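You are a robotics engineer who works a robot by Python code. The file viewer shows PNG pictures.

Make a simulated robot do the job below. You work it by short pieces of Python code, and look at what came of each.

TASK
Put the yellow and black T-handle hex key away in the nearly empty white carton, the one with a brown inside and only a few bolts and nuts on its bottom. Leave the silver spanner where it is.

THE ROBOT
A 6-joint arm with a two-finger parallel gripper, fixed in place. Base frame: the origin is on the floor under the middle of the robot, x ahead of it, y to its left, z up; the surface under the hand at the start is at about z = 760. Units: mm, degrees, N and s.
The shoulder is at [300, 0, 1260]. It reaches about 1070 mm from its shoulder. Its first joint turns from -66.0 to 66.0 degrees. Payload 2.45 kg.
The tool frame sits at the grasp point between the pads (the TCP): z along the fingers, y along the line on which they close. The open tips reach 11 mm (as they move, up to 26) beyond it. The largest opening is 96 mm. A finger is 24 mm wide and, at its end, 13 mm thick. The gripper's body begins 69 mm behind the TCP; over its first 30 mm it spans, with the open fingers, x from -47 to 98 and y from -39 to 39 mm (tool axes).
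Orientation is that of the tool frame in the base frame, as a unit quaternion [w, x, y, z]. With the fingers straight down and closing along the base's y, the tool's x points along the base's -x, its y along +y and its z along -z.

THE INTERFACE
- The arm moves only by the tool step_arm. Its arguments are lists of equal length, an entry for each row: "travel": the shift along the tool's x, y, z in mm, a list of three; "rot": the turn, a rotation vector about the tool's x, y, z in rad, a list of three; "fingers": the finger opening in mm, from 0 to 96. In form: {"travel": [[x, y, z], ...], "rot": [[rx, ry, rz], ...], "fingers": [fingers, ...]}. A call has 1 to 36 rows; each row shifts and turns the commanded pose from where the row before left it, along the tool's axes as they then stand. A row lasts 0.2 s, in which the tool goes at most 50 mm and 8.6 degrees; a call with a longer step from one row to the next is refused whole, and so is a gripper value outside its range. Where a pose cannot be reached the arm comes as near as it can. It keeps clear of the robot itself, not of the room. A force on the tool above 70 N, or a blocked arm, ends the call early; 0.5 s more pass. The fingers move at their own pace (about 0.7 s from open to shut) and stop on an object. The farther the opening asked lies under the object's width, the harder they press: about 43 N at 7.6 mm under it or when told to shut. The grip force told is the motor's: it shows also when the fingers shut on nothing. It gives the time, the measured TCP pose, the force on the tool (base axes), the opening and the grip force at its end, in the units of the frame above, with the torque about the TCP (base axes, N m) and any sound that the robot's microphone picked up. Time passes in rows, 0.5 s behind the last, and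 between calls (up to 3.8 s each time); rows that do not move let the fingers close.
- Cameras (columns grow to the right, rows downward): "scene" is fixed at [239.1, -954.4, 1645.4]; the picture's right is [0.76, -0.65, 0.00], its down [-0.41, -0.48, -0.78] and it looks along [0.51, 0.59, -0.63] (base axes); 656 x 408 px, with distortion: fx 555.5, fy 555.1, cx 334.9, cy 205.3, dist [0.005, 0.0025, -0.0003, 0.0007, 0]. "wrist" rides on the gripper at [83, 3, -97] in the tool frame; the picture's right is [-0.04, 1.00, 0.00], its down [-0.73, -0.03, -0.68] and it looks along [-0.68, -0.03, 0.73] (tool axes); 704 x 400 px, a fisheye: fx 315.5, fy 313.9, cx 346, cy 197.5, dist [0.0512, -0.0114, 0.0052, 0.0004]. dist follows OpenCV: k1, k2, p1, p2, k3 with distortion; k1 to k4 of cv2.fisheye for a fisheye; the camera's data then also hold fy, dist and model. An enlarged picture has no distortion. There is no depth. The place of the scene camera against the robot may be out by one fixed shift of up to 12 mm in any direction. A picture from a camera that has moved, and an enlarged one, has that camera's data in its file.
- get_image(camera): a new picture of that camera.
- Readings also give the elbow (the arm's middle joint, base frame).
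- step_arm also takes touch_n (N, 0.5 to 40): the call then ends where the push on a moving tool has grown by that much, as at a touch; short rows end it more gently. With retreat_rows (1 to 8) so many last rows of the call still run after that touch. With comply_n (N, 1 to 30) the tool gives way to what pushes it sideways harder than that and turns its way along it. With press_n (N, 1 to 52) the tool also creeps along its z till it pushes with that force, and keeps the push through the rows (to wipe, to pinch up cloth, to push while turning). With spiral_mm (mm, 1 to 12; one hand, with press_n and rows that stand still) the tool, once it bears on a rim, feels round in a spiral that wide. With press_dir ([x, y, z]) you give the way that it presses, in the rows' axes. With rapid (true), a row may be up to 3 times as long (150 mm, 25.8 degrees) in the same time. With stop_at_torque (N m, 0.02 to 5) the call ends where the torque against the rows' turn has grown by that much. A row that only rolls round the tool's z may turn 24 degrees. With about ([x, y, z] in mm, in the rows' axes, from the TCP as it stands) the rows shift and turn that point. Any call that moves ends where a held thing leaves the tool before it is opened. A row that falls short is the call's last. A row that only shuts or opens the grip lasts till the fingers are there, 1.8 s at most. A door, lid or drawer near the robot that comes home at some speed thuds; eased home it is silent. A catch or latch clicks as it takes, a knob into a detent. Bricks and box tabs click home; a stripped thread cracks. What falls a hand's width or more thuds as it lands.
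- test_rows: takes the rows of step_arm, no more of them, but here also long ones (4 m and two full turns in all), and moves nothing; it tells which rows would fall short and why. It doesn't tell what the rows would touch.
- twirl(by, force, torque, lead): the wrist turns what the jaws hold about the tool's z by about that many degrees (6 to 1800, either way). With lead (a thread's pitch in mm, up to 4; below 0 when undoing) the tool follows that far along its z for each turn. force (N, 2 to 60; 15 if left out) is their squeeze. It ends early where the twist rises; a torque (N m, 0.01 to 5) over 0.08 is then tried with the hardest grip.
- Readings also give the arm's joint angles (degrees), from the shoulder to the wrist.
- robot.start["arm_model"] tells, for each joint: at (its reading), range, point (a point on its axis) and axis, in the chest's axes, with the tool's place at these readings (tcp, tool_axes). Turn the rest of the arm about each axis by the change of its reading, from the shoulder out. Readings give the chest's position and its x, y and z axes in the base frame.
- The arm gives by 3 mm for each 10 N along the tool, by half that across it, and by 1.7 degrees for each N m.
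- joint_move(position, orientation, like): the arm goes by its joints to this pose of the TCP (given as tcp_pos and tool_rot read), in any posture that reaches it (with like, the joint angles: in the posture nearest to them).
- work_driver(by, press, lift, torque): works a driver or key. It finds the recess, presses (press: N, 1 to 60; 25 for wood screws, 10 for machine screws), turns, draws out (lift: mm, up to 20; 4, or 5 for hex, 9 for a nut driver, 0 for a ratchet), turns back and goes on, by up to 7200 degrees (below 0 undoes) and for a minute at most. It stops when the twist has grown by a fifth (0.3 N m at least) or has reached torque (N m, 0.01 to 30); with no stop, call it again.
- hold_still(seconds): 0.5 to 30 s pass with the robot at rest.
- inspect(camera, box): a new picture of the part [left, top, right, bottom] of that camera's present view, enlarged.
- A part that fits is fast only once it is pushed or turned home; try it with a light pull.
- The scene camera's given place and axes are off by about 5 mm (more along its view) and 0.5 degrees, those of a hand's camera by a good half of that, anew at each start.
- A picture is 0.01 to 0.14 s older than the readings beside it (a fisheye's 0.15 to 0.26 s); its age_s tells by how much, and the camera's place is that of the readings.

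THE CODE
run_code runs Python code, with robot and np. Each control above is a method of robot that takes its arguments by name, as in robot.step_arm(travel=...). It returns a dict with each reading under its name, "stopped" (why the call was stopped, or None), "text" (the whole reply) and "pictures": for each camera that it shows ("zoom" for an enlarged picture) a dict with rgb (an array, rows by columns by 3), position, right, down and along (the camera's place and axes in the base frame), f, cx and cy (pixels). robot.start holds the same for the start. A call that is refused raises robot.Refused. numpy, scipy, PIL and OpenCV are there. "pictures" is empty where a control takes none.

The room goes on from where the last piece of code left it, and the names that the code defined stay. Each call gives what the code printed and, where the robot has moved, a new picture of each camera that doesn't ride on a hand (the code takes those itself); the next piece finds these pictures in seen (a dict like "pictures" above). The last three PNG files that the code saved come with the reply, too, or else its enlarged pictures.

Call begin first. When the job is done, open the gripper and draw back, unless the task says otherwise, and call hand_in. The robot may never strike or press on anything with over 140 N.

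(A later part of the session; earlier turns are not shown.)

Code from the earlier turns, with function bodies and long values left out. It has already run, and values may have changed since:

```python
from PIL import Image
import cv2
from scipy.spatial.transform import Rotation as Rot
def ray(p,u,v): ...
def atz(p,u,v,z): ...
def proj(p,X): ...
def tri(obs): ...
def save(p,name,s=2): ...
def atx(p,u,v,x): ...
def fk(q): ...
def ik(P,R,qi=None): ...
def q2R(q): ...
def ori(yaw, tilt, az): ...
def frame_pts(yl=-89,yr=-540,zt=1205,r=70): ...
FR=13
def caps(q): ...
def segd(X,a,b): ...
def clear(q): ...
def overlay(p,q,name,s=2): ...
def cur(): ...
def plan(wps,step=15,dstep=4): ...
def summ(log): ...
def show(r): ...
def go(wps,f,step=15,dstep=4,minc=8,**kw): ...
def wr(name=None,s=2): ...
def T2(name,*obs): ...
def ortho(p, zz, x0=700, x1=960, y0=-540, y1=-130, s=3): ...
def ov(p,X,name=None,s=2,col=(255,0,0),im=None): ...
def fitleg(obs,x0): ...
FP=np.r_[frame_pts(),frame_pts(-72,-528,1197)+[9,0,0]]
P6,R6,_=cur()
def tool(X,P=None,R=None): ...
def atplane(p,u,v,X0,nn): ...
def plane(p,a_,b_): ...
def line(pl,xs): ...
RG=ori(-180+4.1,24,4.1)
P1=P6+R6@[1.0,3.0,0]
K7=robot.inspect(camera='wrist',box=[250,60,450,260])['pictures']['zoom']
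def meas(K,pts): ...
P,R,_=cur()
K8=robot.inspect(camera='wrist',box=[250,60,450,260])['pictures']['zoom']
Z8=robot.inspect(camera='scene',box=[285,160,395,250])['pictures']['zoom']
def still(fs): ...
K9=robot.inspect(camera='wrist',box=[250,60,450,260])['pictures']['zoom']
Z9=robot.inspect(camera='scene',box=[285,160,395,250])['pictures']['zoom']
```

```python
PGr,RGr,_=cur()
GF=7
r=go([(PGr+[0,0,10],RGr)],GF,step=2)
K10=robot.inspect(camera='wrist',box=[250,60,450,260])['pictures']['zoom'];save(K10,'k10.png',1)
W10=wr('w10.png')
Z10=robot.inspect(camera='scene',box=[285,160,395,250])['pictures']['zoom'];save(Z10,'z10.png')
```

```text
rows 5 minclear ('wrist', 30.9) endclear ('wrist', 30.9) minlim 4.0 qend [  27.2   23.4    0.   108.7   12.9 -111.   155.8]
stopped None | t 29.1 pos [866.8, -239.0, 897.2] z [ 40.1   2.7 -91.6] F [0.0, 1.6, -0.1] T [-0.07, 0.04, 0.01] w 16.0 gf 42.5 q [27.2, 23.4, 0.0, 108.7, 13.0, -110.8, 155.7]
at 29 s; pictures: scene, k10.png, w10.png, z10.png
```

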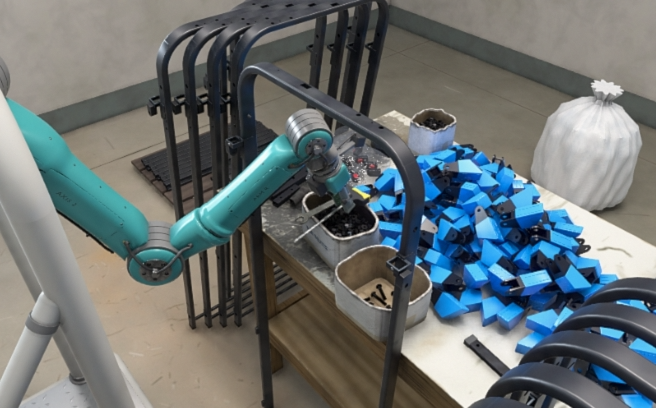

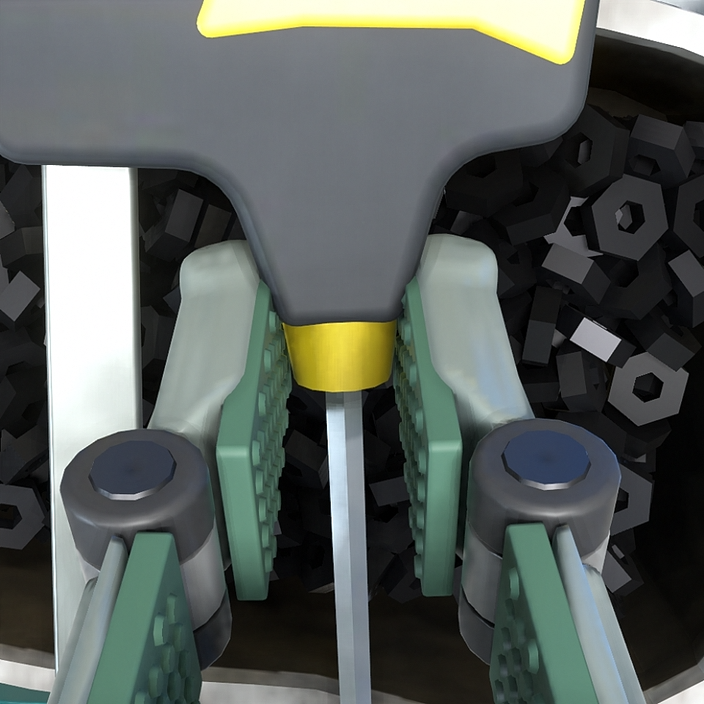

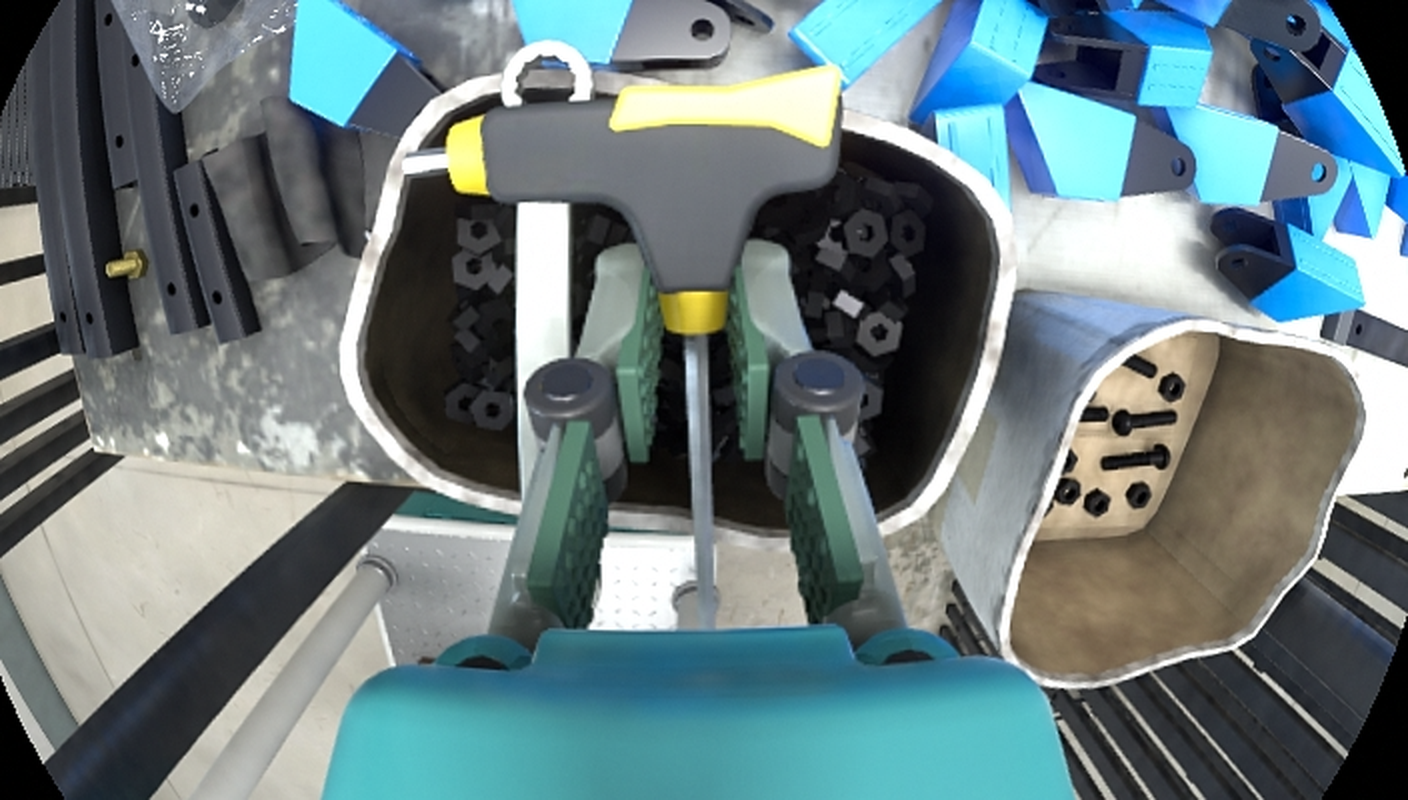

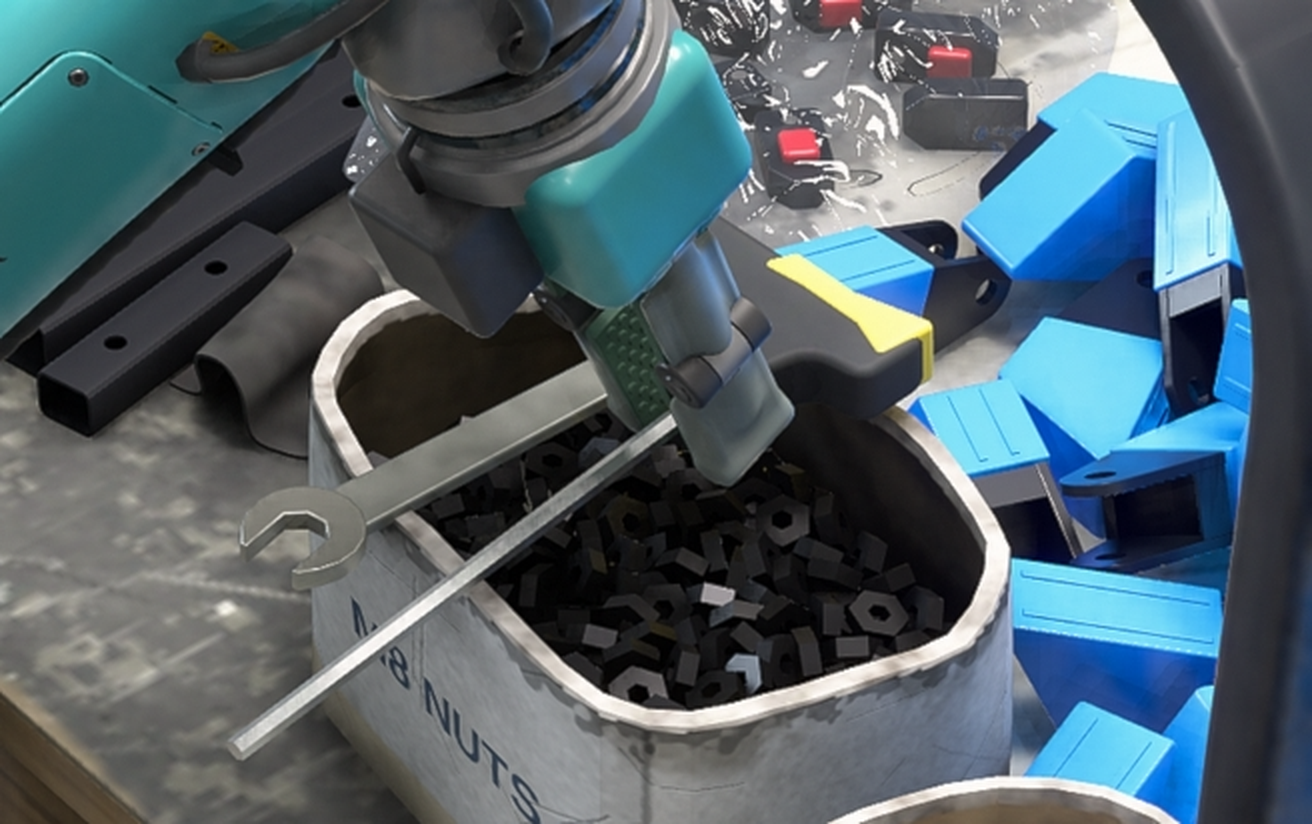

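```python
from scipy.spatial import cKDTree
C=np.array([871.5,-239,873.]);TIP=np.array([726,-249.7,857.5]);a=C-TIP;a/=np.linalg.norm(a)
l=np.cross([0,0,1],a);l/=np.linalg.norm(l);n=np.cross(a,l)
RK0=np.c_[a,l,n];RKT=RGr.T@RK0;CT=RGr.T@(C-PGr);print(CT,np.round(RKT*100))
P,R,_=cur()
for nm,u,v in [('short tip',403,163),('collar s',452,155),('+y back',490,112),('+y front',495,198),('B',838,66),('-y front',836,175),('mid back',730,86),('collar',695,330)]:
    X=atplane(W10,u/2,v/2,P+R@CT,R@RKT[:,2]);print(nm,RKT.T@(tool(X)-CT))
def dens(Pl,step=3,closed=True):
    Pl=np.array(Pl,float);out=[]
    for i in range(len(Pl)-(0 if closed else 1)):
        A,B=Pl[i],Pl[(i+1)%len(Pl)];k=max(1,int(np.linalg.norm(B-A)/step));out+=[A+(B-A)*j/k for j in range(k)]
    return np.array(out)
ol=dens([(0,7),(10,9),(26,15),(30,46),(32,55),(37,56),(37,68),(43,68),(43,56),(48,55),(52,46),(53,-8),(59,-30),(36,-31),(30,-15),(10,-9),(0,-7)])
hz=np.where(ol[:,1]>55.5,2.5,10)
KH=np.r_[np.c_[ol,hz],np.c_[ol,-hz]]
KS=np.c_[np.arange(-147,0,2.),np.zeros(74),np.zeros(74)]
KHt=CT+KH@RKT.T;KSt=CT+KS@RKT.T
def box(x0,x1,y,z0,z1): return np.array([(x,yy,z) for x in np.linspace(x0,x1,7) for yy in np.linspace(-y,y,7) for z in np.linspace(z0,z1,5)])
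GP=np.r_[box(-12,12,28,-12,26),box(-19,19,40,-28,-10),box(-14,14,42,-69,-28),box(-47,98,39,-99,-69)]
rim=np.array([(857,-365),(872,-381),(877,-400),(874,-457),(872,-483),(861,-507),(840,-519),(808,-520),(790,-518),(755,-504),(736,-484),(731,-457),(728,-428),(728,-396),(740,-366),(760,-352),(797,-351),(828,-353)],float)
flo=np.array([(852,-367),(860,-375),(865,-392),(863,-457),(861,-488),(853,-503),(838,-508),(808,-505),(790,-502),(753,-494),(744,-484),(742,-457),(742,-428),(742,-396),(744,-370),(755,-362),(797,-363),(828,-365)],float)
cc=rim.mean(0)
CW=np.concatenate([dens(np.c_[flo+(rim-flo)*t,np.full(len(rim),764+92*t)],2) for t in np.linspace(0,1,30)])
nr=np.array([atz(W10,u/2,v/2,859) for u,v in [(470,85),(425,120),(385,210),(350,330),(355,400),(420,475),(520,510),(700,525),(800,538),(900,520),(960,445),(1005,290),(1000,210),(930,140),(840,115),(620,80)]])
NW=np.r_[dens(nr,2),dens([(770,-188,868),(940,-190,870),(940,-212,870),(770,-214,868)],2)]
TC=cKDTree(CW);TN=cKDTree(NW);TF=cKDTree(FP)
def chk(P,R):
    H=P+KHt@R.T;S=P+KSt@R.T;G=P+GP@R.T
    return dict(hC=TC.query(H)[0].min(),sC=TC.query(S)[0].min()-3,gC=TC.query(G)[0].min(),kN=TN.query(np.r_[H,S])[0].min(),gN=TN.query(G)[0].min(),kF=TF.query(S)[0].min()-FR,low=H[:,2].min())
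def kp(psi,beta,gam):
    Rk=Rot.from_euler('ZYX',[psi,beta,gam],degrees=True).as_matrix();return Rk@RKT.T
def pose(Cw,psi,beta,gam):
    R=kp(psi,beta,gam);return np.array(Cw,float)-R@CT,R
def walk(wps,every=2,step=8,dstep=4):
    T,W,log=plan(wps,step,dstep);P,R,_=cur()
    for i,(t,w,lg) in enumerate(zip(T,W,log)):
        P=P+R@t;R=R@Rot.from_rotvec(w).as_matrix()
        if i%every==0 or i==len(T)-1: print(i,P,lg[0],'lim',lg[1],'j5 %.0f'%lg[2][4],{k:round(float(v)) for k,v in chk(P,R).items()})
WP=[pose((882,-245,897),4,-4,0),pose((890,-330,900),15,0,-5),pose((885,-400,908),50,12,-12),pose((862,-428,910),90,25,-12),pose((825,-430,880),90,30,-8),pose((820,-425,840),90,32,-3),pose((819,-421,806),90,31,0)]
walk(WP)
```

```text
[-1.3  0.1 15. ] [[  95.   -1.   30.]
 [  -1. -100.    0.]
 [  30.   -0.  -95.]]
short tip [41.6 60.8 -0. ]
collar s [41.8 49.  -0. ]
+y back [49.9 39.4 -0. ]
+y front [31.4 40.4  0. ]
B [ 55.5 -32.4  -0. ]
-y front [ 32.7 -32.    0. ]
mid back [ 51.4 -10.4   0. ]
collar [-1.  -1.1  0. ]
0 [ 870.4 -241.   902. ] ('wrist', 26.2) lim 3.1 j5 12 {'hC': 114, 'sC': 101, 'gC': 88, 'kN': 11, 'gN': 4, 'kF': 148, 'low': 878}
2 [ 877.7 -245.1  911.5] ('wrist', 19.2) lim 1.4 j5 12 {'hC': 117, 'sC': 100, 'gC': 93, 'kN': 19, 'gN': 14, 'kF': 152, 'low': 887}
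4 [ 879.3 -260.5  912. ] ('wrist', 19.6) lim 1.3 j5 12 {'hC': 106, 'sC': 82, 'gC': 84, 'kN': 19, 'gN': 25, 'kF': 172, 'low': 887}
6 [ 880.9 -275.8  912.6] ('wrist', 19.8) lim 1.4 j5 11 {'hC': 93, 'sC': 65, 'gC': 72, 'kN': 19, 'gN': 32, 'kF': 191, 'low': 888}
8 [ 882.5 -291.1  913.2] ('wrist', 19.7) lim 1.4 j5 11 {'hC': 80, 'sC': 51, 'gC': 60, 'kN': 25, 'gN': 27, 'kF': 198, 'low': 887}
10 [ 884.1 -306.5  913.8] ('wrist', 19.7) lim 1.6 j5 11 {'hC': 69, 'sC': 41, 'gC': 52, 'kN': 28, 'gN': 28, 'kF': 178, 'low': 886}
12 [ 885.7 -321.8  914.4] ('wrist', 19.9) lim 1.8 j5 11 {'hC': 60, 'sC': 40, 'gC': 46, 'kN': 27, 'gN': 27, 'kF': 157, 'low': 886}
14 [ 886.1 -336.3  915.5] ('wrist', 19.4) lim 1.7 j5 10 {'hC': 53, 'sC': 43, 'gC': 42, 'kN': 26, 'gN': 26, 'kF': 131, 'low': 884}
16 [ 885.3 -350.   917.1] ('wrist', 18.3) lim 1.3 j5 9 {'hC': 48, 'sC': 45, 'gC': 41, 'kN': 25, 'gN': 27, 'kF': 101, 'low': 882}
18 [ 884.4 -363.8  918.7] ('wrist', 17.5) lim 1.0 j5 8 {'hC': 43, 'sC': 47, 'gC': 36, 'kN': 24, 'gN': 34, 'kF': 72, 'low': 881}
20 [ 883.6 -377.5  920.3] ('wrist', 17.0) lim 0.9 j5 7 {'hC': 40, 'sC': 48, 'gC': 32, 'kN': 22, 'gN': 41, 'kF': 46, 'low': 879}
22 [ 882.8 -391.2  921.9] ('wrist', 16.4) lim 1.0 j5 6 {'hC': 37, 'sC': 49, 'gC': 35, 'kN': 19, 'gN': 53, 'kF': 28, 'low': 878}
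24 [ 880.3 -400.5  922.9] ('wrist', 15.0) lim 1.0 j5 5 {'hC': 27, 'sC': 50, 'gC': 36, 'kN': 23, 'gN': 63, 'kF': 27, 'low': 876}
26 [ 876.  -405.4  923.2] ('wrist', 12.4) lim 0.9 j5 4 {'hC': 23, 'sC': 50, 'gC': 37, 'kN': 30, 'gN': 70, 'kF': 37, 'low': 874}
28 [ 871.7 -410.3  923.5] ('wrist', 9.9) lim 0.9 j5 4 {'hC': 17, 'sC': 50, 'gC': 40, 'kN': 39, 'gN': 78, 'kF': 51, 'low': 873}
30 [ 867.4 -415.1  923.8] ('wrist', 7.3) lim 1.0 j5 3 {'hC': 18, 'sC': 51, 'gC': 41, 'kN': 49, 'gN': 87, 'kF': 66, 'low': 872}
32 [ 863.1 -420.   924.1] ('wrist', 4.7) lim 1.1 j5 2 {'hC': 22, 'sC': 52, 'gC': 42, 'kN': 59, 'gN': 95, 'kF': 79, 'low': 871}
34 [ 858.8 -424.9  924.4] ('wrist', 2.2) lim 1.4 j5 2 {'hC': 24, 'sC': 53, 'gC': 43, 'kN': 58, 'gN': 100, 'kF': 90, 'low': 870}
36 [ 846.8 -425.1  914.4] ('wrist', 7.5) lim 1.6 j5 -1 {'hC': 13, 'sC': 48, 'gC': 35, 'kN': 53, 'gN': 97, 'kF': 78, 'low': 860}
38 [ 834.8 -425.3  904.3] ('wrist', 14.6) lim 1.9 j5 -3 {'hC': 3, 'sC': 48, 'gC': 27, 'kN': 50, 'gN': 92, 'kF': 66, 'low': 850}
40 [ 822.8 -425.5  894.2] ('wrist', 23.3) lim 2.3 j5 -5 {'hC': 10, 'sC': 53, 'gC': 26, 'kN': 51, 'gN': 81, 'kF': 54, 'low': 840}
42 [ 821.6 -423.7  880.9] ('wrist', 36.4) lim 3.2 j5 -7 {'hC': 7, 'sC': 50, 'gC': 23, 'kN': 51, 'gN': 67, 'kF': 52, 'low': 827}
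44 [ 820.3 -421.8  867.5] ('wrist', 49.9) lim 4.0 j5 -9 {'hC': 6, 'sC': 43, 'gC': 23, 'kN': 55, 'gN': 52, 'kF': 51, 'low': 815}
46 [ 819.1 -420.   854.2] ('wrist', 63.7) lim 4.9 j5 -10 {'hC': 4, 'sC': 34, 'gC': 18, 'kN': 63, 'gN': 38, 'kF': 50, 'low': 802}
48 [ 819.  -418.5  840.6] ('wrist', 77.2) lim 5.5 j5 -11 {'hC': 3, 'sC': 22, 'gC': 16, 'kN': 72, 'gN': 25, 'kF': 50, 'low': 788}
50 [ 818.9 -417.   827.1] ('hand', 85.9) lim 6.2 j5 -11 {'hC': 2, 'sC': 11, 'gC': 14, 'kN': 82, 'gN': 12, 'kF': 50, 'low': 774}
51 [ 818.8 -416.2  820.3] ('hand', 86.8) lim 6.5 j5 -11 {'hC': 1, 'sC': 5, 'gC': 13, 'kN': 87, 'gN': 7, 'kF': 50, 'low': 767}
at 29 s; pictures: none, as the robot has not moved
```

```python
WP=[pose((885,-245,895),4,-4,0),pose((900,-330,898),15,1,-5),pose((908,-400,902),50,8,-9),pose((905,-438,903),86,16,-14),pose((875,-440,894),86,18,-14),pose((832,-440,884),86,22,-13),pose((816,-434,862),86,27,-9),pose((813,-427,835),86,30,-4),pose((812,-423,808),86,30,0)]
walk(WP)
```

```text
0 [ 871.4 -241.   901.3] ('wrist', 27.1) lim 3.3 j5 12 {'hC': 115, 'sC': 101, 'gC': 88, 'kN': 10, 'gN': 4, 'kF': 148, 'low': 877}
2 [ 880.7 -245.1  909.5] ('wrist', 22.2) lim 1.9 j5 12 {'hC': 118, 'sC': 99, 'gC': 93, 'kN': 17, 'gN': 12, 'kF': 152, 'low': 885}
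4 [ 883.6 -260.5  910.1] ('wrist', 23.2) lim 1.8 j5 11 {'hC': 107, 'sC': 81, 'gC': 84, 'kN': 17, 'gN': 24, 'kF': 172, 'low': 885}
6 [ 886.5 -275.8  910.6] ('wrist', 23.7) lim 1.8 j5 11 {'hC': 94, 'sC': 64, 'gC': 73, 'kN': 17, 'gN': 30, 'kF': 192, 'low': 886}
8 [ 889.4 -291.1  911.2] ('wrist', 24.4) lim 1.8 j5 11 {'hC': 82, 'sC': 49, 'gC': 63, 'kN': 23, 'gN': 25, 'kF': 198, 'low': 885}
10 [ 892.4 -306.4  911.8] ('wrist', 25.5) lim 2.0 j5 10 {'hC': 72, 'sC': 40, 'gC': 56, 'kN': 26, 'gN': 25, 'kF': 178, 'low': 884}
12 [ 895.3 -321.7  912.4] ('wrist', 26.9) lim 2.3 j5 10 {'hC': 64, 'sC': 40, 'gC': 50, 'kN': 25, 'gN': 25, 'kF': 157, 'low': 883}
14 [ 897.6 -336.4  913.1] ('wrist', 28.3) lim 2.4 j5 10 {'hC': 58, 'sC': 41, 'gC': 47, 'kN': 24, 'gN': 24, 'kF': 131, 'low': 882}
16 [ 899.3 -350.4  913.9] ('wrist', 29.7) lim 2.3 j5 10 {'hC': 53, 'sC': 42, 'gC': 45, 'kN': 22, 'gN': 25, 'kF': 102, 'low': 881}
18 [ 901.  -364.4  914.8] ('wrist', 31.5) lim 2.3 j5 10 {'hC': 48, 'sC': 44, 'gC': 41, 'kN': 21, 'gN': 33, 'kF': 74, 'low': 879}
20 [ 902.8 -378.4  915.6] ('wrist', 33.6) lim 2.3 j5 10 {'hC': 45, 'sC': 45, 'gC': 34, 'kN': 20, 'gN': 41, 'kF': 53, 'low': 878}
22 [ 904.5 -392.4  916.4] ('wrist', 36.0) lim 2.5 j5 10 {'hC': 44, 'sC': 47, 'gC': 30, 'kN': 19, 'gN': 52, 'kF': 44, 'low': 877}
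24 [ 904.9 -403.1  916.9] ('wrist', 36.9) lim 2.8 j5 10 {'hC': 37, 'sC': 50, 'gC': 30, 'kN': 22, 'gN': 62, 'kF': 51, 'low': 876}
26 [ 904.1 -410.6  917.1] ('wrist', 35.8) lim 3.2 j5 10 {'hC': 26, 'sC': 51, 'gC': 29, 'kN': 28, 'gN': 69, 'kF': 66, 'low': 874}
28 [ 903.3 -418.2  917.2] ('wrist', 34.7) lim 3.7 j5 10 {'hC': 19, 'sC': 53, 'gC': 29, 'kN': 38, 'gN': 78, 'kF': 84, 'low': 872}
30 [ 902.5 -425.7  917.4] ('wrist', 33.6) lim 4.2 j5 10 {'hC': 14, 'sC': 53, 'gC': 29, 'kN': 49, 'gN': 88, 'kF': 104, 'low': 870}
32 [ 901.8 -433.2  917.5] ('wrist', 32.5) lim 4.7 j5 10 {'hC': 14, 'sC': 53, 'gC': 30, 'kN': 62, 'gN': 98, 'kF': 120, 'low': 868}
34 [ 893.9 -437.3  915.3] ('wrist', 28.3) lim 4.6 j5 10 {'hC': 14, 'sC': 47, 'gC': 27, 'kN': 68, 'gN': 104, 'kF': 120, 'low': 865}
36 [ 878.9 -438.1  910.8] ('wrist', 22.6) lim 3.9 j5 9 {'hC': 12, 'sC': 38, 'gC': 26, 'kN': 69, 'gN': 105, 'kF': 105, 'low': 860}
38 [ 864.3 -438.3  906.9] ('wrist', 19.2) lim 3.3 j5 8 {'hC': 10, 'sC': 34, 'gC': 26, 'kN': 66, 'gN': 106, 'kF': 90, 'low': 855}
40 [ 850.  -437.9  903.5] ('wrist', 17.9) lim 2.7 j5 7 {'hC': 8, 'sC': 37, 'gC': 26, 'kN': 62, 'gN': 104, 'kF': 76, 'low': 851}
42 [ 835.8 -437.6  900.2] ('wrist', 18.6) lim 2.2 j5 5 {'hC': 6, 'sC': 44, 'gC': 25, 'kN': 61, 'gN': 102, 'kF': 62, 'low': 847}
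44 [ 825.  -435.6  893. ] ('wrist', 24.4) lim 2.2 j5 3 {'hC': 10, 'sC': 49, 'gC': 24, 'kN': 59, 'gN': 93, 'kF': 51, 'low': 840}
46 [ 817.5 -432.   881.9] ('wrist', 34.4) lim 2.7 j5 -1 {'hC': 13, 'sC': 44, 'gC': 26, 'kN': 57, 'gN': 78, 'kF': 43, 'low': 829}
48 [ 813.4 -428.2  869.7] ('wrist', 45.9) lim 3.3 j5 -4 {'hC': 13, 'sC': 37, 'gC': 30, 'kN': 58, 'gN': 62, 'kF': 38, 'low': 817}
50 [ 812.6 -424.3  856.1] ('wrist', 59.2) lim 3.9 j5 -7 {'hC': 10, 'sC': 29, 'gC': 26, 'kN': 64, 'gN': 45, 'kF': 37, 'low': 804}
52 [ 812.1 -421.4  842.6] ('wrist', 73.0) lim 4.4 j5 -9 {'hC': 7, 'sC': 20, 'gC': 23, 'kN': 72, 'gN': 30, 'kF': 36, 'low': 791}
54 [ 812.2 -419.5  829.1] ('hand', 79.5) lim 4.8 j5 -11 {'hC': 5, 'sC': 9, 'gC': 21, 'kN': 82, 'gN': 16, 'kF': 36, 'low': 777}
55 [ 812.2 -418.5  822.4] ('hand', 81.0) lim 5.1 j5 -11 {'hC': 4, 'sC': 4, 'gC': 20, 'kN': 87, 'gN': 10, 'kF': 36, 'low': 770}
at 29 s; pictures: none, as the robot has not moved
```

```python
WP=[pose((885,-245,895),4,-4,0),pose((900,-330,898),15,1,-5),pose((908,-400,902),50,8,-9),pose((905,-442,903),86,16,-14)]
r=go(WP,GF,step=9,dstep=4,minc=15)
W11=wr();P,R,_=cur()
im=ov(W11,P+KHt@R.T);im=ov(W11,P+KSt@R.T,im=im);ov(W11,dens(np.c_[rim,np.full(len(rim),856)],6),'w11.png',col=(0,255,0),im=im)
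Z11=robot.inspect(camera='scene',box=[300,170,470,350])['pictures']['zoom']
im=ov(Z11,P+KSt[::5]@R.T,'z11.png')
```

```text
rows 33 minclear ('wrist', 22.2) endclear ('wrist', 31.6) minlim 1.7 qend [  39.1   44.9    0.    75.1   10.  -109.8   55.4]
stopped None | t 36.0 pos [902.8, -441.1, 917.5] z [ 23.4   1.6 -97.2] F [-0.4, -0.1, -0.6] T [-0.05, 0.0, -0.02] w 16.0 gf 43.5 q [39.1, 44.8, 0.0, 75.3, 9.9, -109.7, 54.9]
at 36 s; pictures: scene, w11.png, z11.png
```

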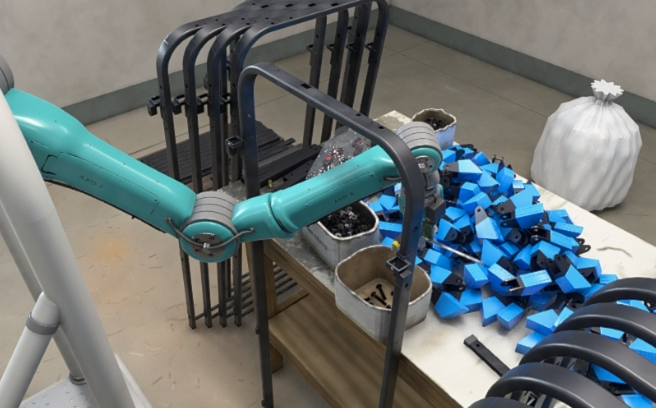

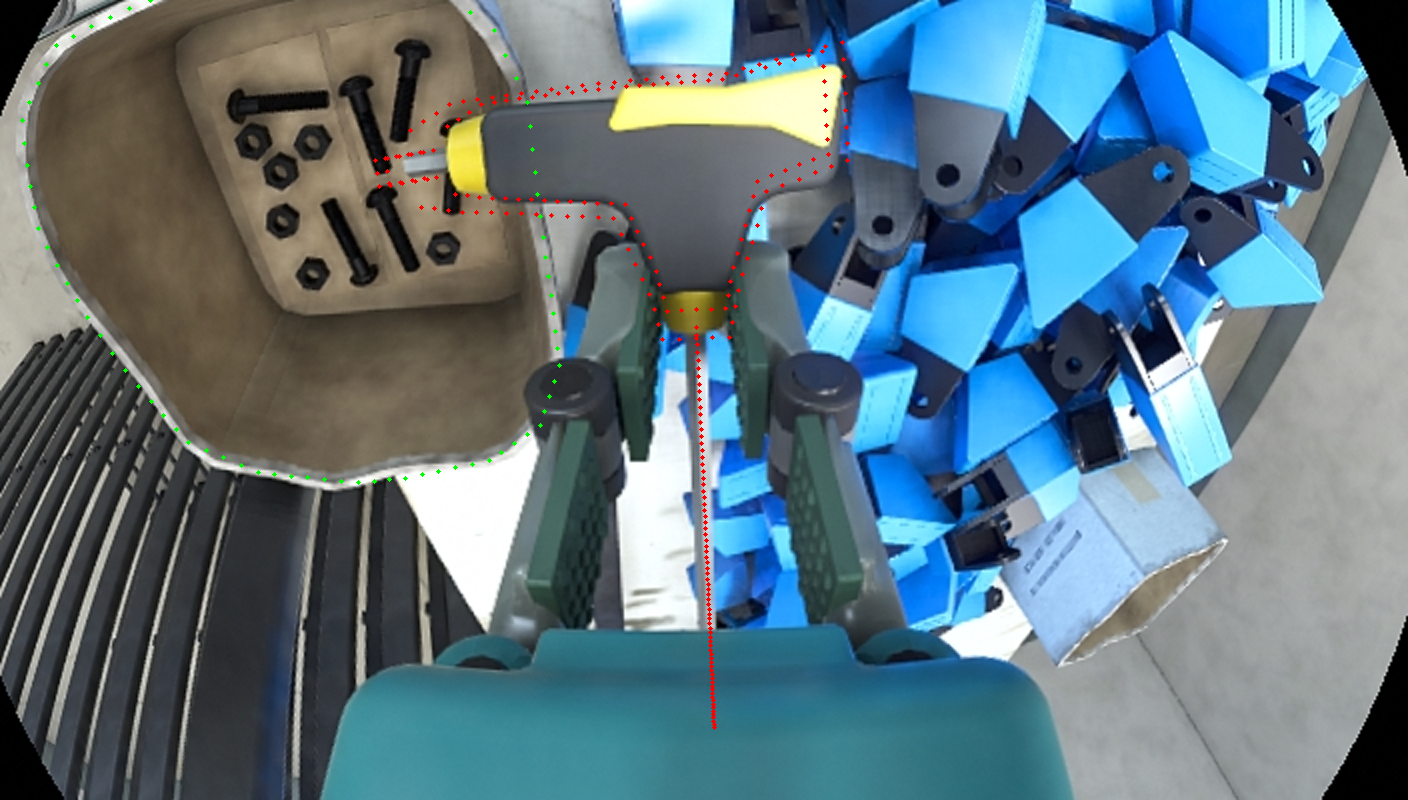

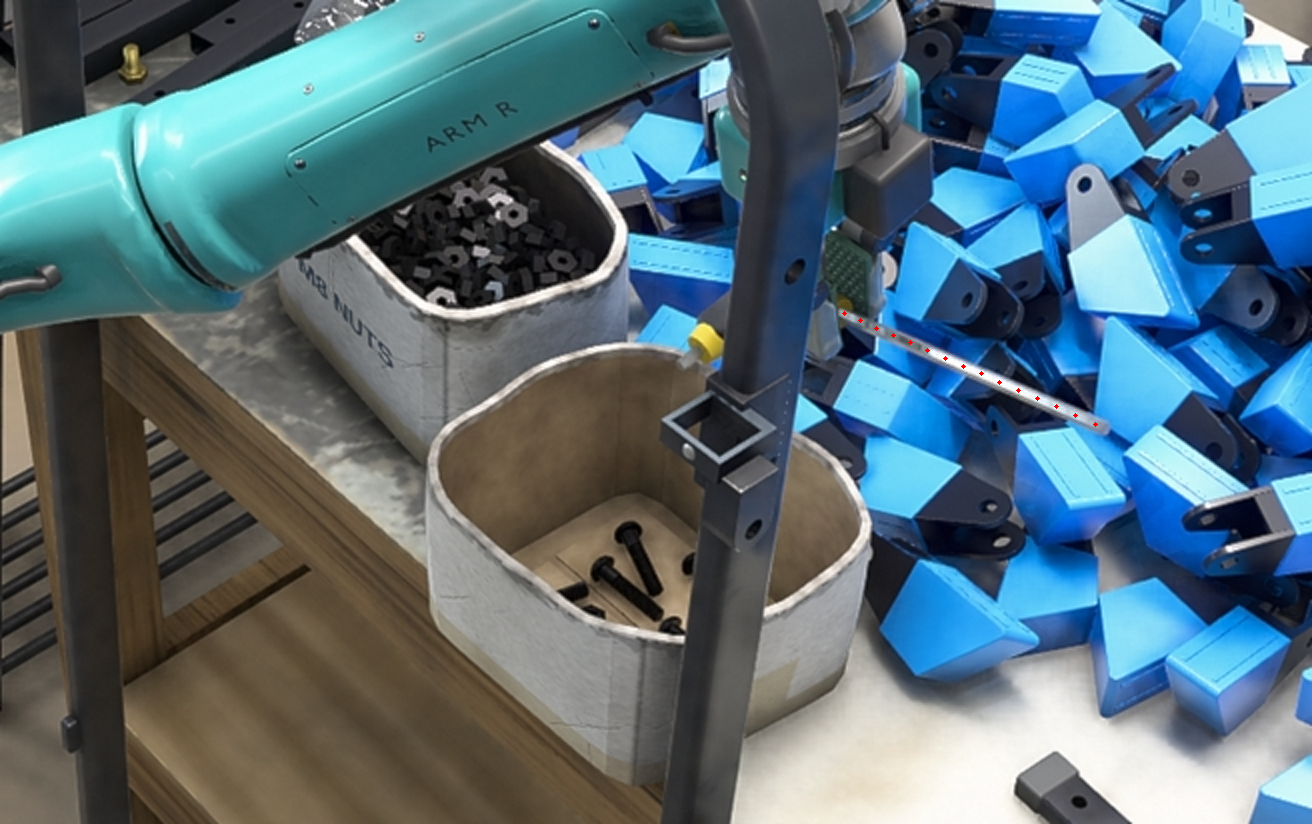

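```python
WP=[pose((875,-446,895),86,17,-14),pose((830,-446,885),86,21,-13),pose((814,-436,862),86,27,-9),pose((811,-431,845),86,30,-6)]
walk(WP,every=3)
r=go(WP,GF,step=5,dstep=2,minc=12,touch_n=3)
def look(tag):
    W=wr();P,R,_=cur();save(W,'w%s.png'%tag)
    Z=robot.inspect(camera='scene',box=[320,230,460,350])['pictures']['zoom'];save(Z,'z%s.png'%tag)
    print('C',P+R@CT,{k:round(float(v)) for k,v in chk(P,R).items()});return W,Z
W12,Z12=look('12')
```

```text
0 [ 896.5 -441.8  915.9] ('wrist', 27.6) lim 4.9 j5 10 {'hC': 14, 'sC': 49, 'gC': 28, 'kN': 73, 'gN': 108, 'kF': 123, 'low': 866}
3 [ 877.7 -444.   911.2] ('wrist', 18.2) lim 3.8 j5 10 {'hC': 13, 'sC': 38, 'gC': 27, 'kN': 74, 'gN': 111, 'kF': 104, 'low': 861}
6 [ 856.5 -444.4  906.2] ('wrist', 14.2) lim 2.7 j5 8 {'hC': 12, 'sC': 36, 'gC': 27, 'kN': 70, 'gN': 111, 'kF': 83, 'low': 855}
9 [ 834.1 -443.9  901.2] ('wrist', 16.5) lim 1.8 j5 6 {'hC': 8, 'sC': 45, 'gC': 27, 'kN': 68, 'gN': 107, 'kF': 61, 'low': 849}
12 [ 819.3 -437.9  888. ] ('wrist', 28.1) lim 2.1 j5 2 {'hC': 16, 'sC': 45, 'gC': 26, 'kN': 62, 'gN': 89, 'kF': 45, 'low': 835}
15 [ 811.1 -430.2  870.7] ('wrist', 44.5) lim 3.2 j5 -4 {'hC': 15, 'sC': 38, 'gC': 32, 'kN': 60, 'gN': 63, 'kF': 36, 'low': 818}
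17 [ 809.6 -426.4  859.3] ('wrist', 55.7) lim 4.1 j5 -7 {'hC': 10, 'sC': 32, 'gC': 30, 'kN': 64, 'gN': 48, 'kF': 34, 'low': 806}
rows 27 minclear ('wrist', 14.1) endclear ('wrist', 55.7) minlim 1.6 qend [  37.8   30.7    0.    92.1   -7.3 -110.9   50.7]
stopped None | t 41.8 pos [807.8, -426.1, 859.5] z [  8.9 -21.8 -97.2] F [-0.5, 0.0, -0.7] T [-0.04, 0.0, 0.01] w 16.0 gf 43.2 q [37.8, 30.5, 0.0, 92.3, -7.2, -110.7, 51.0]
C [ 809.2 -430.7  845.2] {'hC': 9, 'sC': 32, 'gC': 32, 'kN': 64, 'gN': 48, 'kF': 32, 'low': 806}
at 42 s; pictures: scene, w12.png, z12.png
```

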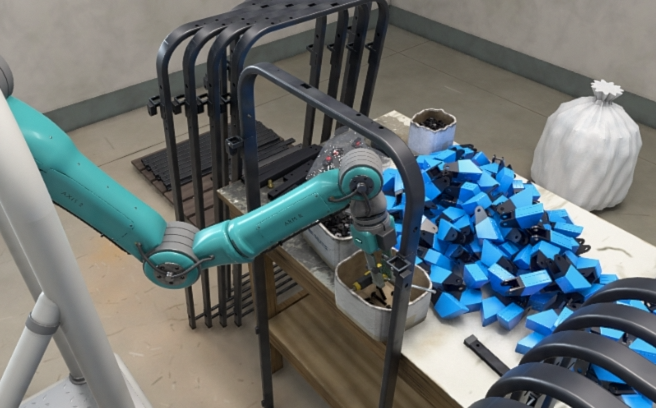

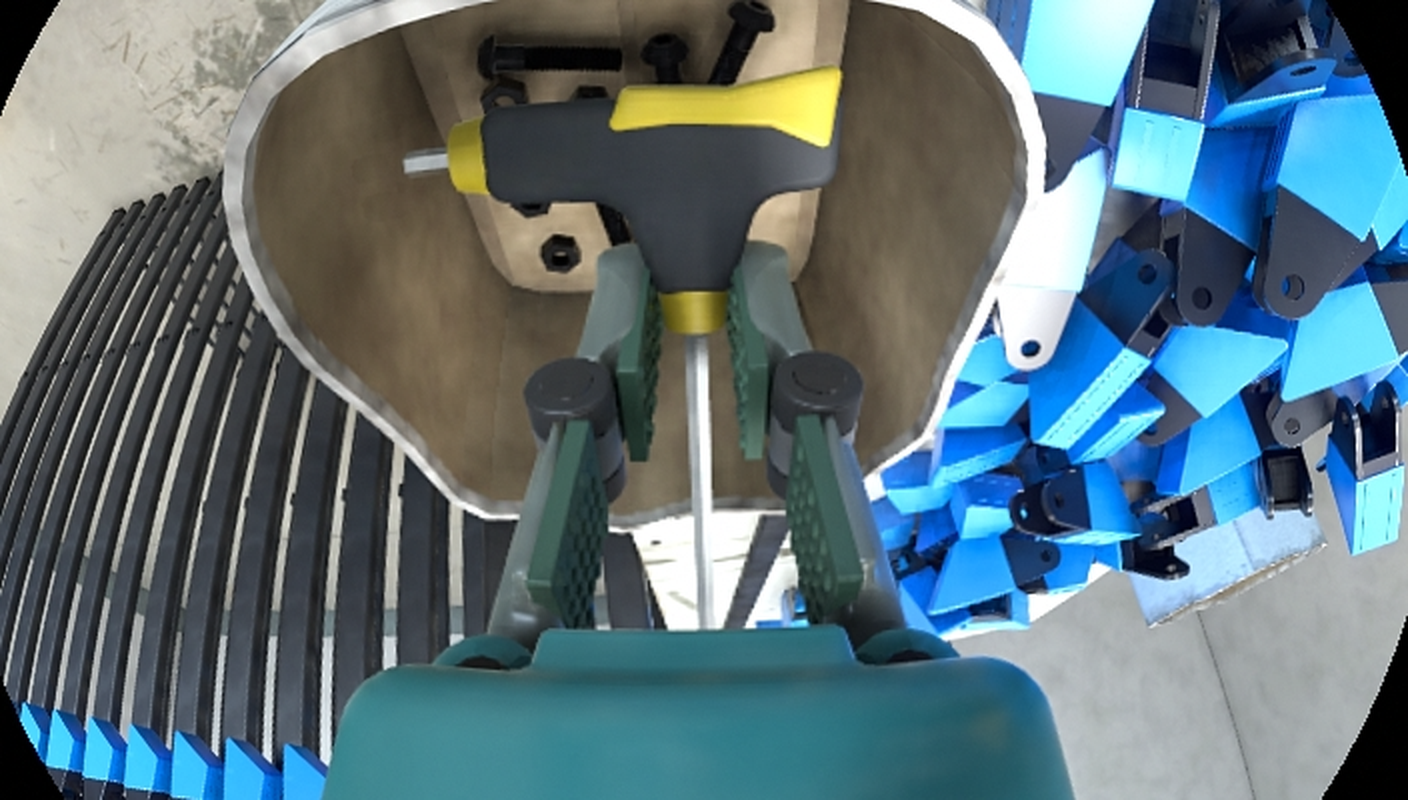

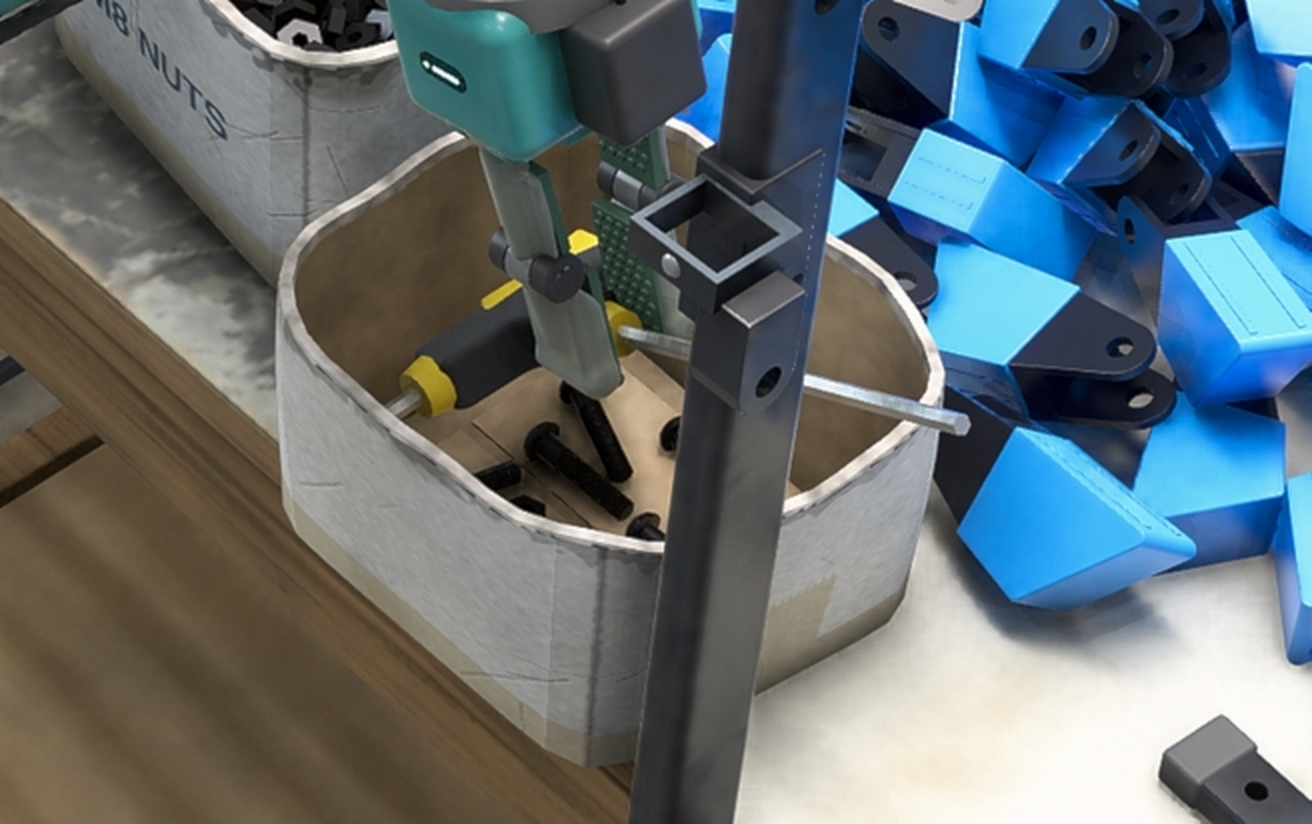

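```python
ol=dens([(0,7),(10,9),(26,14),(31,20),(31,40),(35,49),(39,49),(39,62),(44,62),(44,49),(48,49),(51,40),(52,-10),(56,-32),(33,-32),(28,-15),(10,-9),(0,-7)])
hz=np.where(ol[:,1]>49.5,2.5,np.where(ol[:,1]>41,7,10))
KH=np.r_[np.c_[ol,hz],np.c_[ol,-hz]];KHt=CT+KH@RKT.T
WP=[pose((811,-425,828),86,30,-3),pose((811,-422,815),86,29,0)]
walk(WP,every=1)
r=go(WP,GF,step=3,dstep=2,minc=12,touch_n=2.5)
W13,Z13=look('13')
P,R,_=cur()
im,f=ortho(W11,768,x0=720,x1=890,y0=-530,y1=-340,s=5)
for X in P+KHt@R.T: cv2.circle(im,f(X[0],X[1]),2,(255,0,0),-1)
Image.fromarray(im).save('c.png')
```

```text
0 [ 808.7 -424.2  853.8] ('wrist', 61.9) lim 4.3 j5 -8 {'hC': 13, 'sC': 28, 'gC': 29, 'kN': 67, 'gN': 42, 'kF': 32, 'low': 802}
1 [ 809.5 -422.3  848.1] ('wrist', 67.5) lim 4.3 j5 -9 {'hC': 11, 'sC': 24, 'gC': 27, 'kN': 69, 'gN': 36, 'kF': 33, 'low': 797}
2 [ 810.4 -420.4  842.4] ('wrist', 73.4) lim 4.4 j5 -9 {'hC': 9, 'sC': 20, 'gC': 25, 'kN': 72, 'gN': 30, 'kF': 34, 'low': 792}
3 [ 810.8 -419.1  835.9] ('hand', 78.0) lim 4.0 j5 -10 {'hC': 7, 'sC': 14, 'gC': 23, 'kN': 76, 'gN': 24, 'kF': 34, 'low': 786}
4 [ 811.1 -417.7  829.5] ('hand', 79.4) lim 3.7 j5 -10 {'hC': 6, 'sC': 9, 'gC': 21, 'kN': 80, 'gN': 19, 'kF': 35, 'low': 779}
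rows 12 minclear ('wrist', 58.7) endclear ('hand', 79.4) minlim 3.7 qend [  36.1   31.2    0.    86.6  -10.3 -111.3   53.9]
stopped None | t 44.6 pos [812.6, -418.7, 829.2] z [ -1.4 -19.2 -98.1] F [0.1, 0.5, -1.5] T [-0.03, -0.03, -0.03] w 16.0 gf 42.9 q [36.2, 31.4, 0.0, 86.5, -10.0, -111.5, 53.6]
C [ 812.4 -422.9  814.7] {'hC': 6, 'sC': 7, 'gC': 20, 'kN': 81, 'gN': 19, 'kF': 37, 'low': 779}
at 45 s; pictures: scene, w13.png, z13.png, c.png
```

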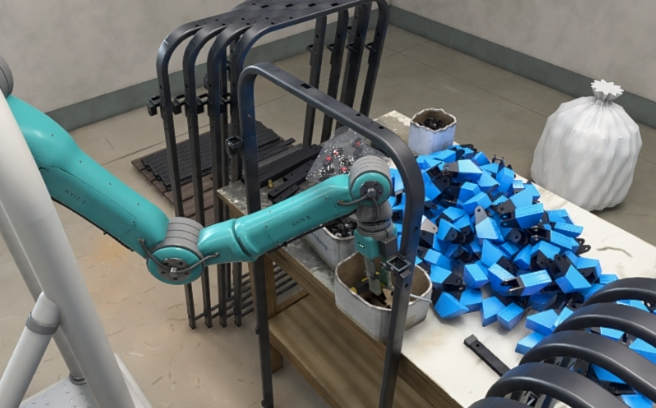

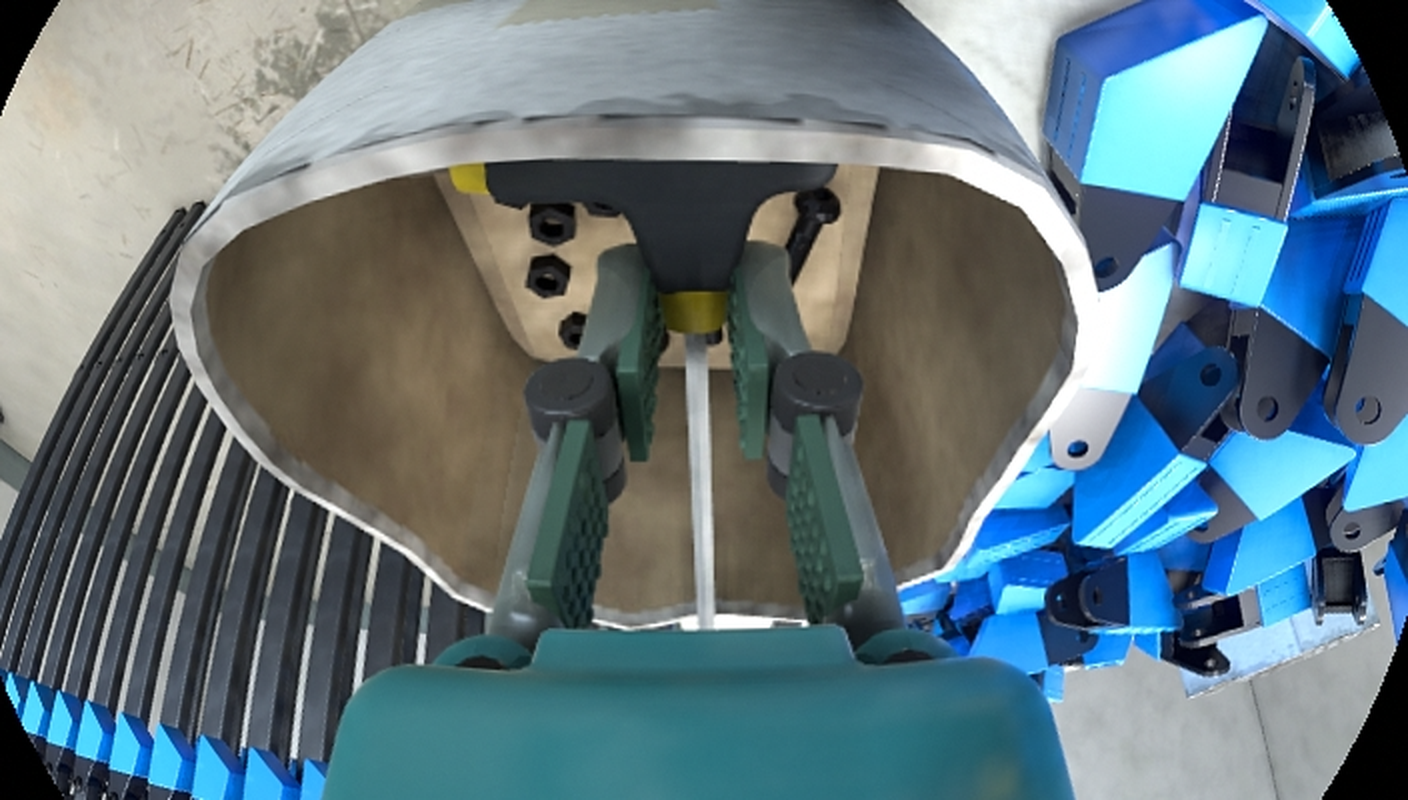

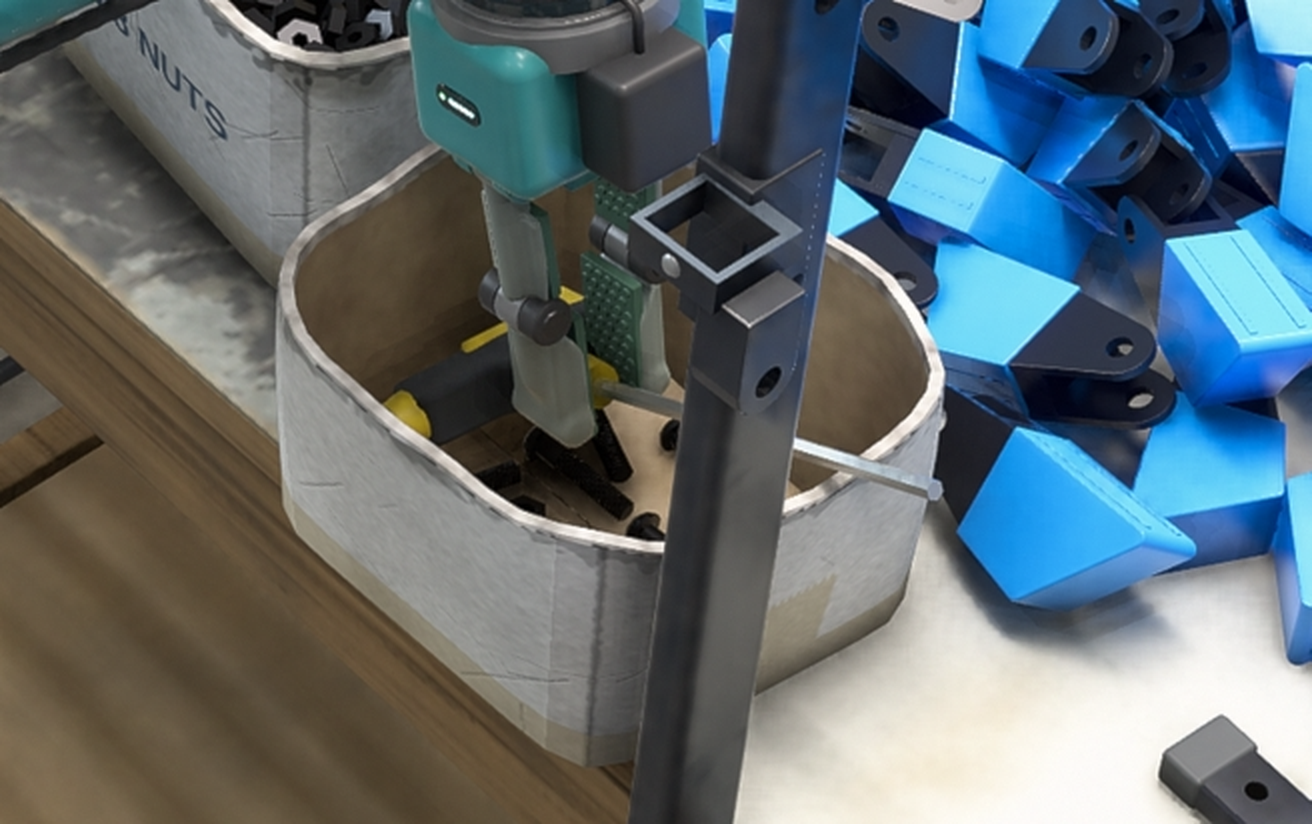

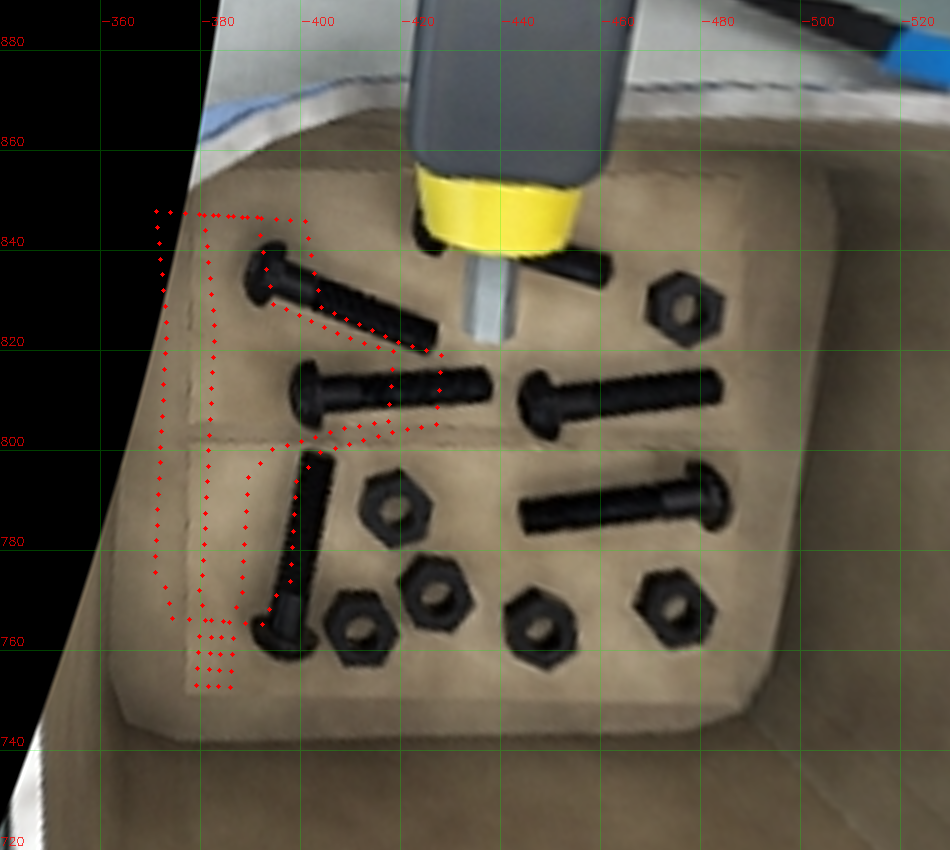

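```python
r=robot.hold_still(seconds=1.5);show(r)
WP=[pose((811,-421,808),86,31,0),pose((811,-421,801),86,31.3,0)]
walk(WP,every=1,step=4)
r=go(WP,GF,step=1,dstep=1,minc=12,touch_n=2)
print(r['text'])
r=robot.hold_still(seconds=1.5);show(r)
W14,Z14=look('14')
```

```text
stopped None | t 46.1 pos [812.7, -418.7, 829.4] z [ -1.1 -19.3 -98.1] F [0.3, 0.1, -0.9] T [-0.01, 0.0, 0.01] w 16.0 gf 43.1 q [36.2, 31.4, 0.0, 86.5, -10.0, -111.4, 53.6]
0 [ 811.9 -417.5  825.9] ('hand', 81.3) lim 4.4 j5 -11 {'hC': 6, 'sC': 7, 'gC': 20, 'kN': 84, 'gN': 14, 'kF': 36, 'low': 775}
1 [ 811.2 -416.2  822.3] ('hand', 84.0) lim 5.2 j5 -12 {'hC': 5, 'sC': 7, 'gC': 20, 'kN': 87, 'gN': 8, 'kF': 35, 'low': 771}
2 [ 811.2 -416.2  818.8] ('hand', 84.3) lim 5.7 j5 -12 {'hC': 5, 'sC': 4, 'gC': 18, 'kN': 90, 'gN': 5, 'kF': 35, 'low': 767}
3 [ 811.2 -416.1  815.3] ('hand', 84.6) lim 6.2 j5 -12 {'hC': 5, 'sC': 1, 'gC': 15, 'kN': 93, 'gN': 3, 'kF': 35, 'low': 763}
rows 16 minclear ('hand', 79.3) endclear ('hand', 84.6) minlim 3.7 qend [  35.3   29.7    0.    86.9  -12.3 -108.8   54.2]
stopped stopped in row 10: the force on the tool changed by as much as was asked; the commanded pose now lies on the row's line, as far along as the tool got | t 48.7 pos [811.4, -415.4, 822.1] z [ -1.4 -22.7 -97.4] F [1.0, 0.7, -0.9] T [-0.02, 0.03, 0.01] w 16.0 gf 43.0 q [35.4, 30.1, 0.0, 87.3, -11.9, -109.8, 54.3]
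time: 48.7
tcp_pos: [811.4, -415.4, 822.1]
tool_rot: [0.079, 0.729, 0.675, -0.083]
contact_force: [1.0, 0.7, -0.9]
ft_torque: [-0.02, 0.03, 0.01]
width: 16.0
gripper_force: 43.0
joint angles: [35.4, 30.1, 0.0, 87.3, -11.9, -109.8, 54.3]
elbow: [512.0, -149.8, 895.3]
joints allow a turn about the tool's z of: [110.0, -220.0]
chest position: [302.9, -0.2, 1258.0]
chest axes: [[1.0, 0.0, -0.0019], [0.0, 1.0, 0.0005], [0.0019, -0.0005, 1.0]]
stopped in row 10: the force on the tool changed by as much as was asked; the commanded pose now lies on the row's line, as far along as the tool got
time: 48.7
tcp_pos: [811.4, -415.4, 822.1]
tool_rot: [0.079, 0.729, 0.675, -0.083]
contact_force: [1.0, 0.7, -0.9]
ft_torque: [-0.02, 0.03, 0.01]
width: 16.0
gripper_force: 43.0
joint angles: [35.4, 30.1, 0.0, 87.3, -11.9, -109.8, 54.3]
elbow: [512.0, -149.8, 895.3]
joints allow a turn about the tool's z of: [110.0, -220.0]
chest position: [302.9, -0.2, 1258.0]
chest axes: [[1.0, 0.0, -0.0019], [0.0, 1.0, 0.0005], [0.0019, -0.0005, 1.0]]
stopped in row 10: the force on the tool changed by as much as was asked; the commanded pose now lies on the row's line, as far along as the tool got
stopped None | t 50.2 pos [811.4, -415.4, 822.1] z [ -1.4 -22.7 -97.4] F [0.5, 0.4, -0.6] T [-0.04, -0.02, 0.01] w 16.0 gf 43.1 q [35.4, 30.1, 0.0, 87.3, -11.9, -109.8, 54.3]
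C [ 811.2 -420.1  807.8] {'hC': 4, 'sC': 7, 'gC': 20, 'kN': 87, 'gN': 8, 'kF': 35, 'low': 771}
at 50 s; pictures: scene, w14.png, z14.png
```

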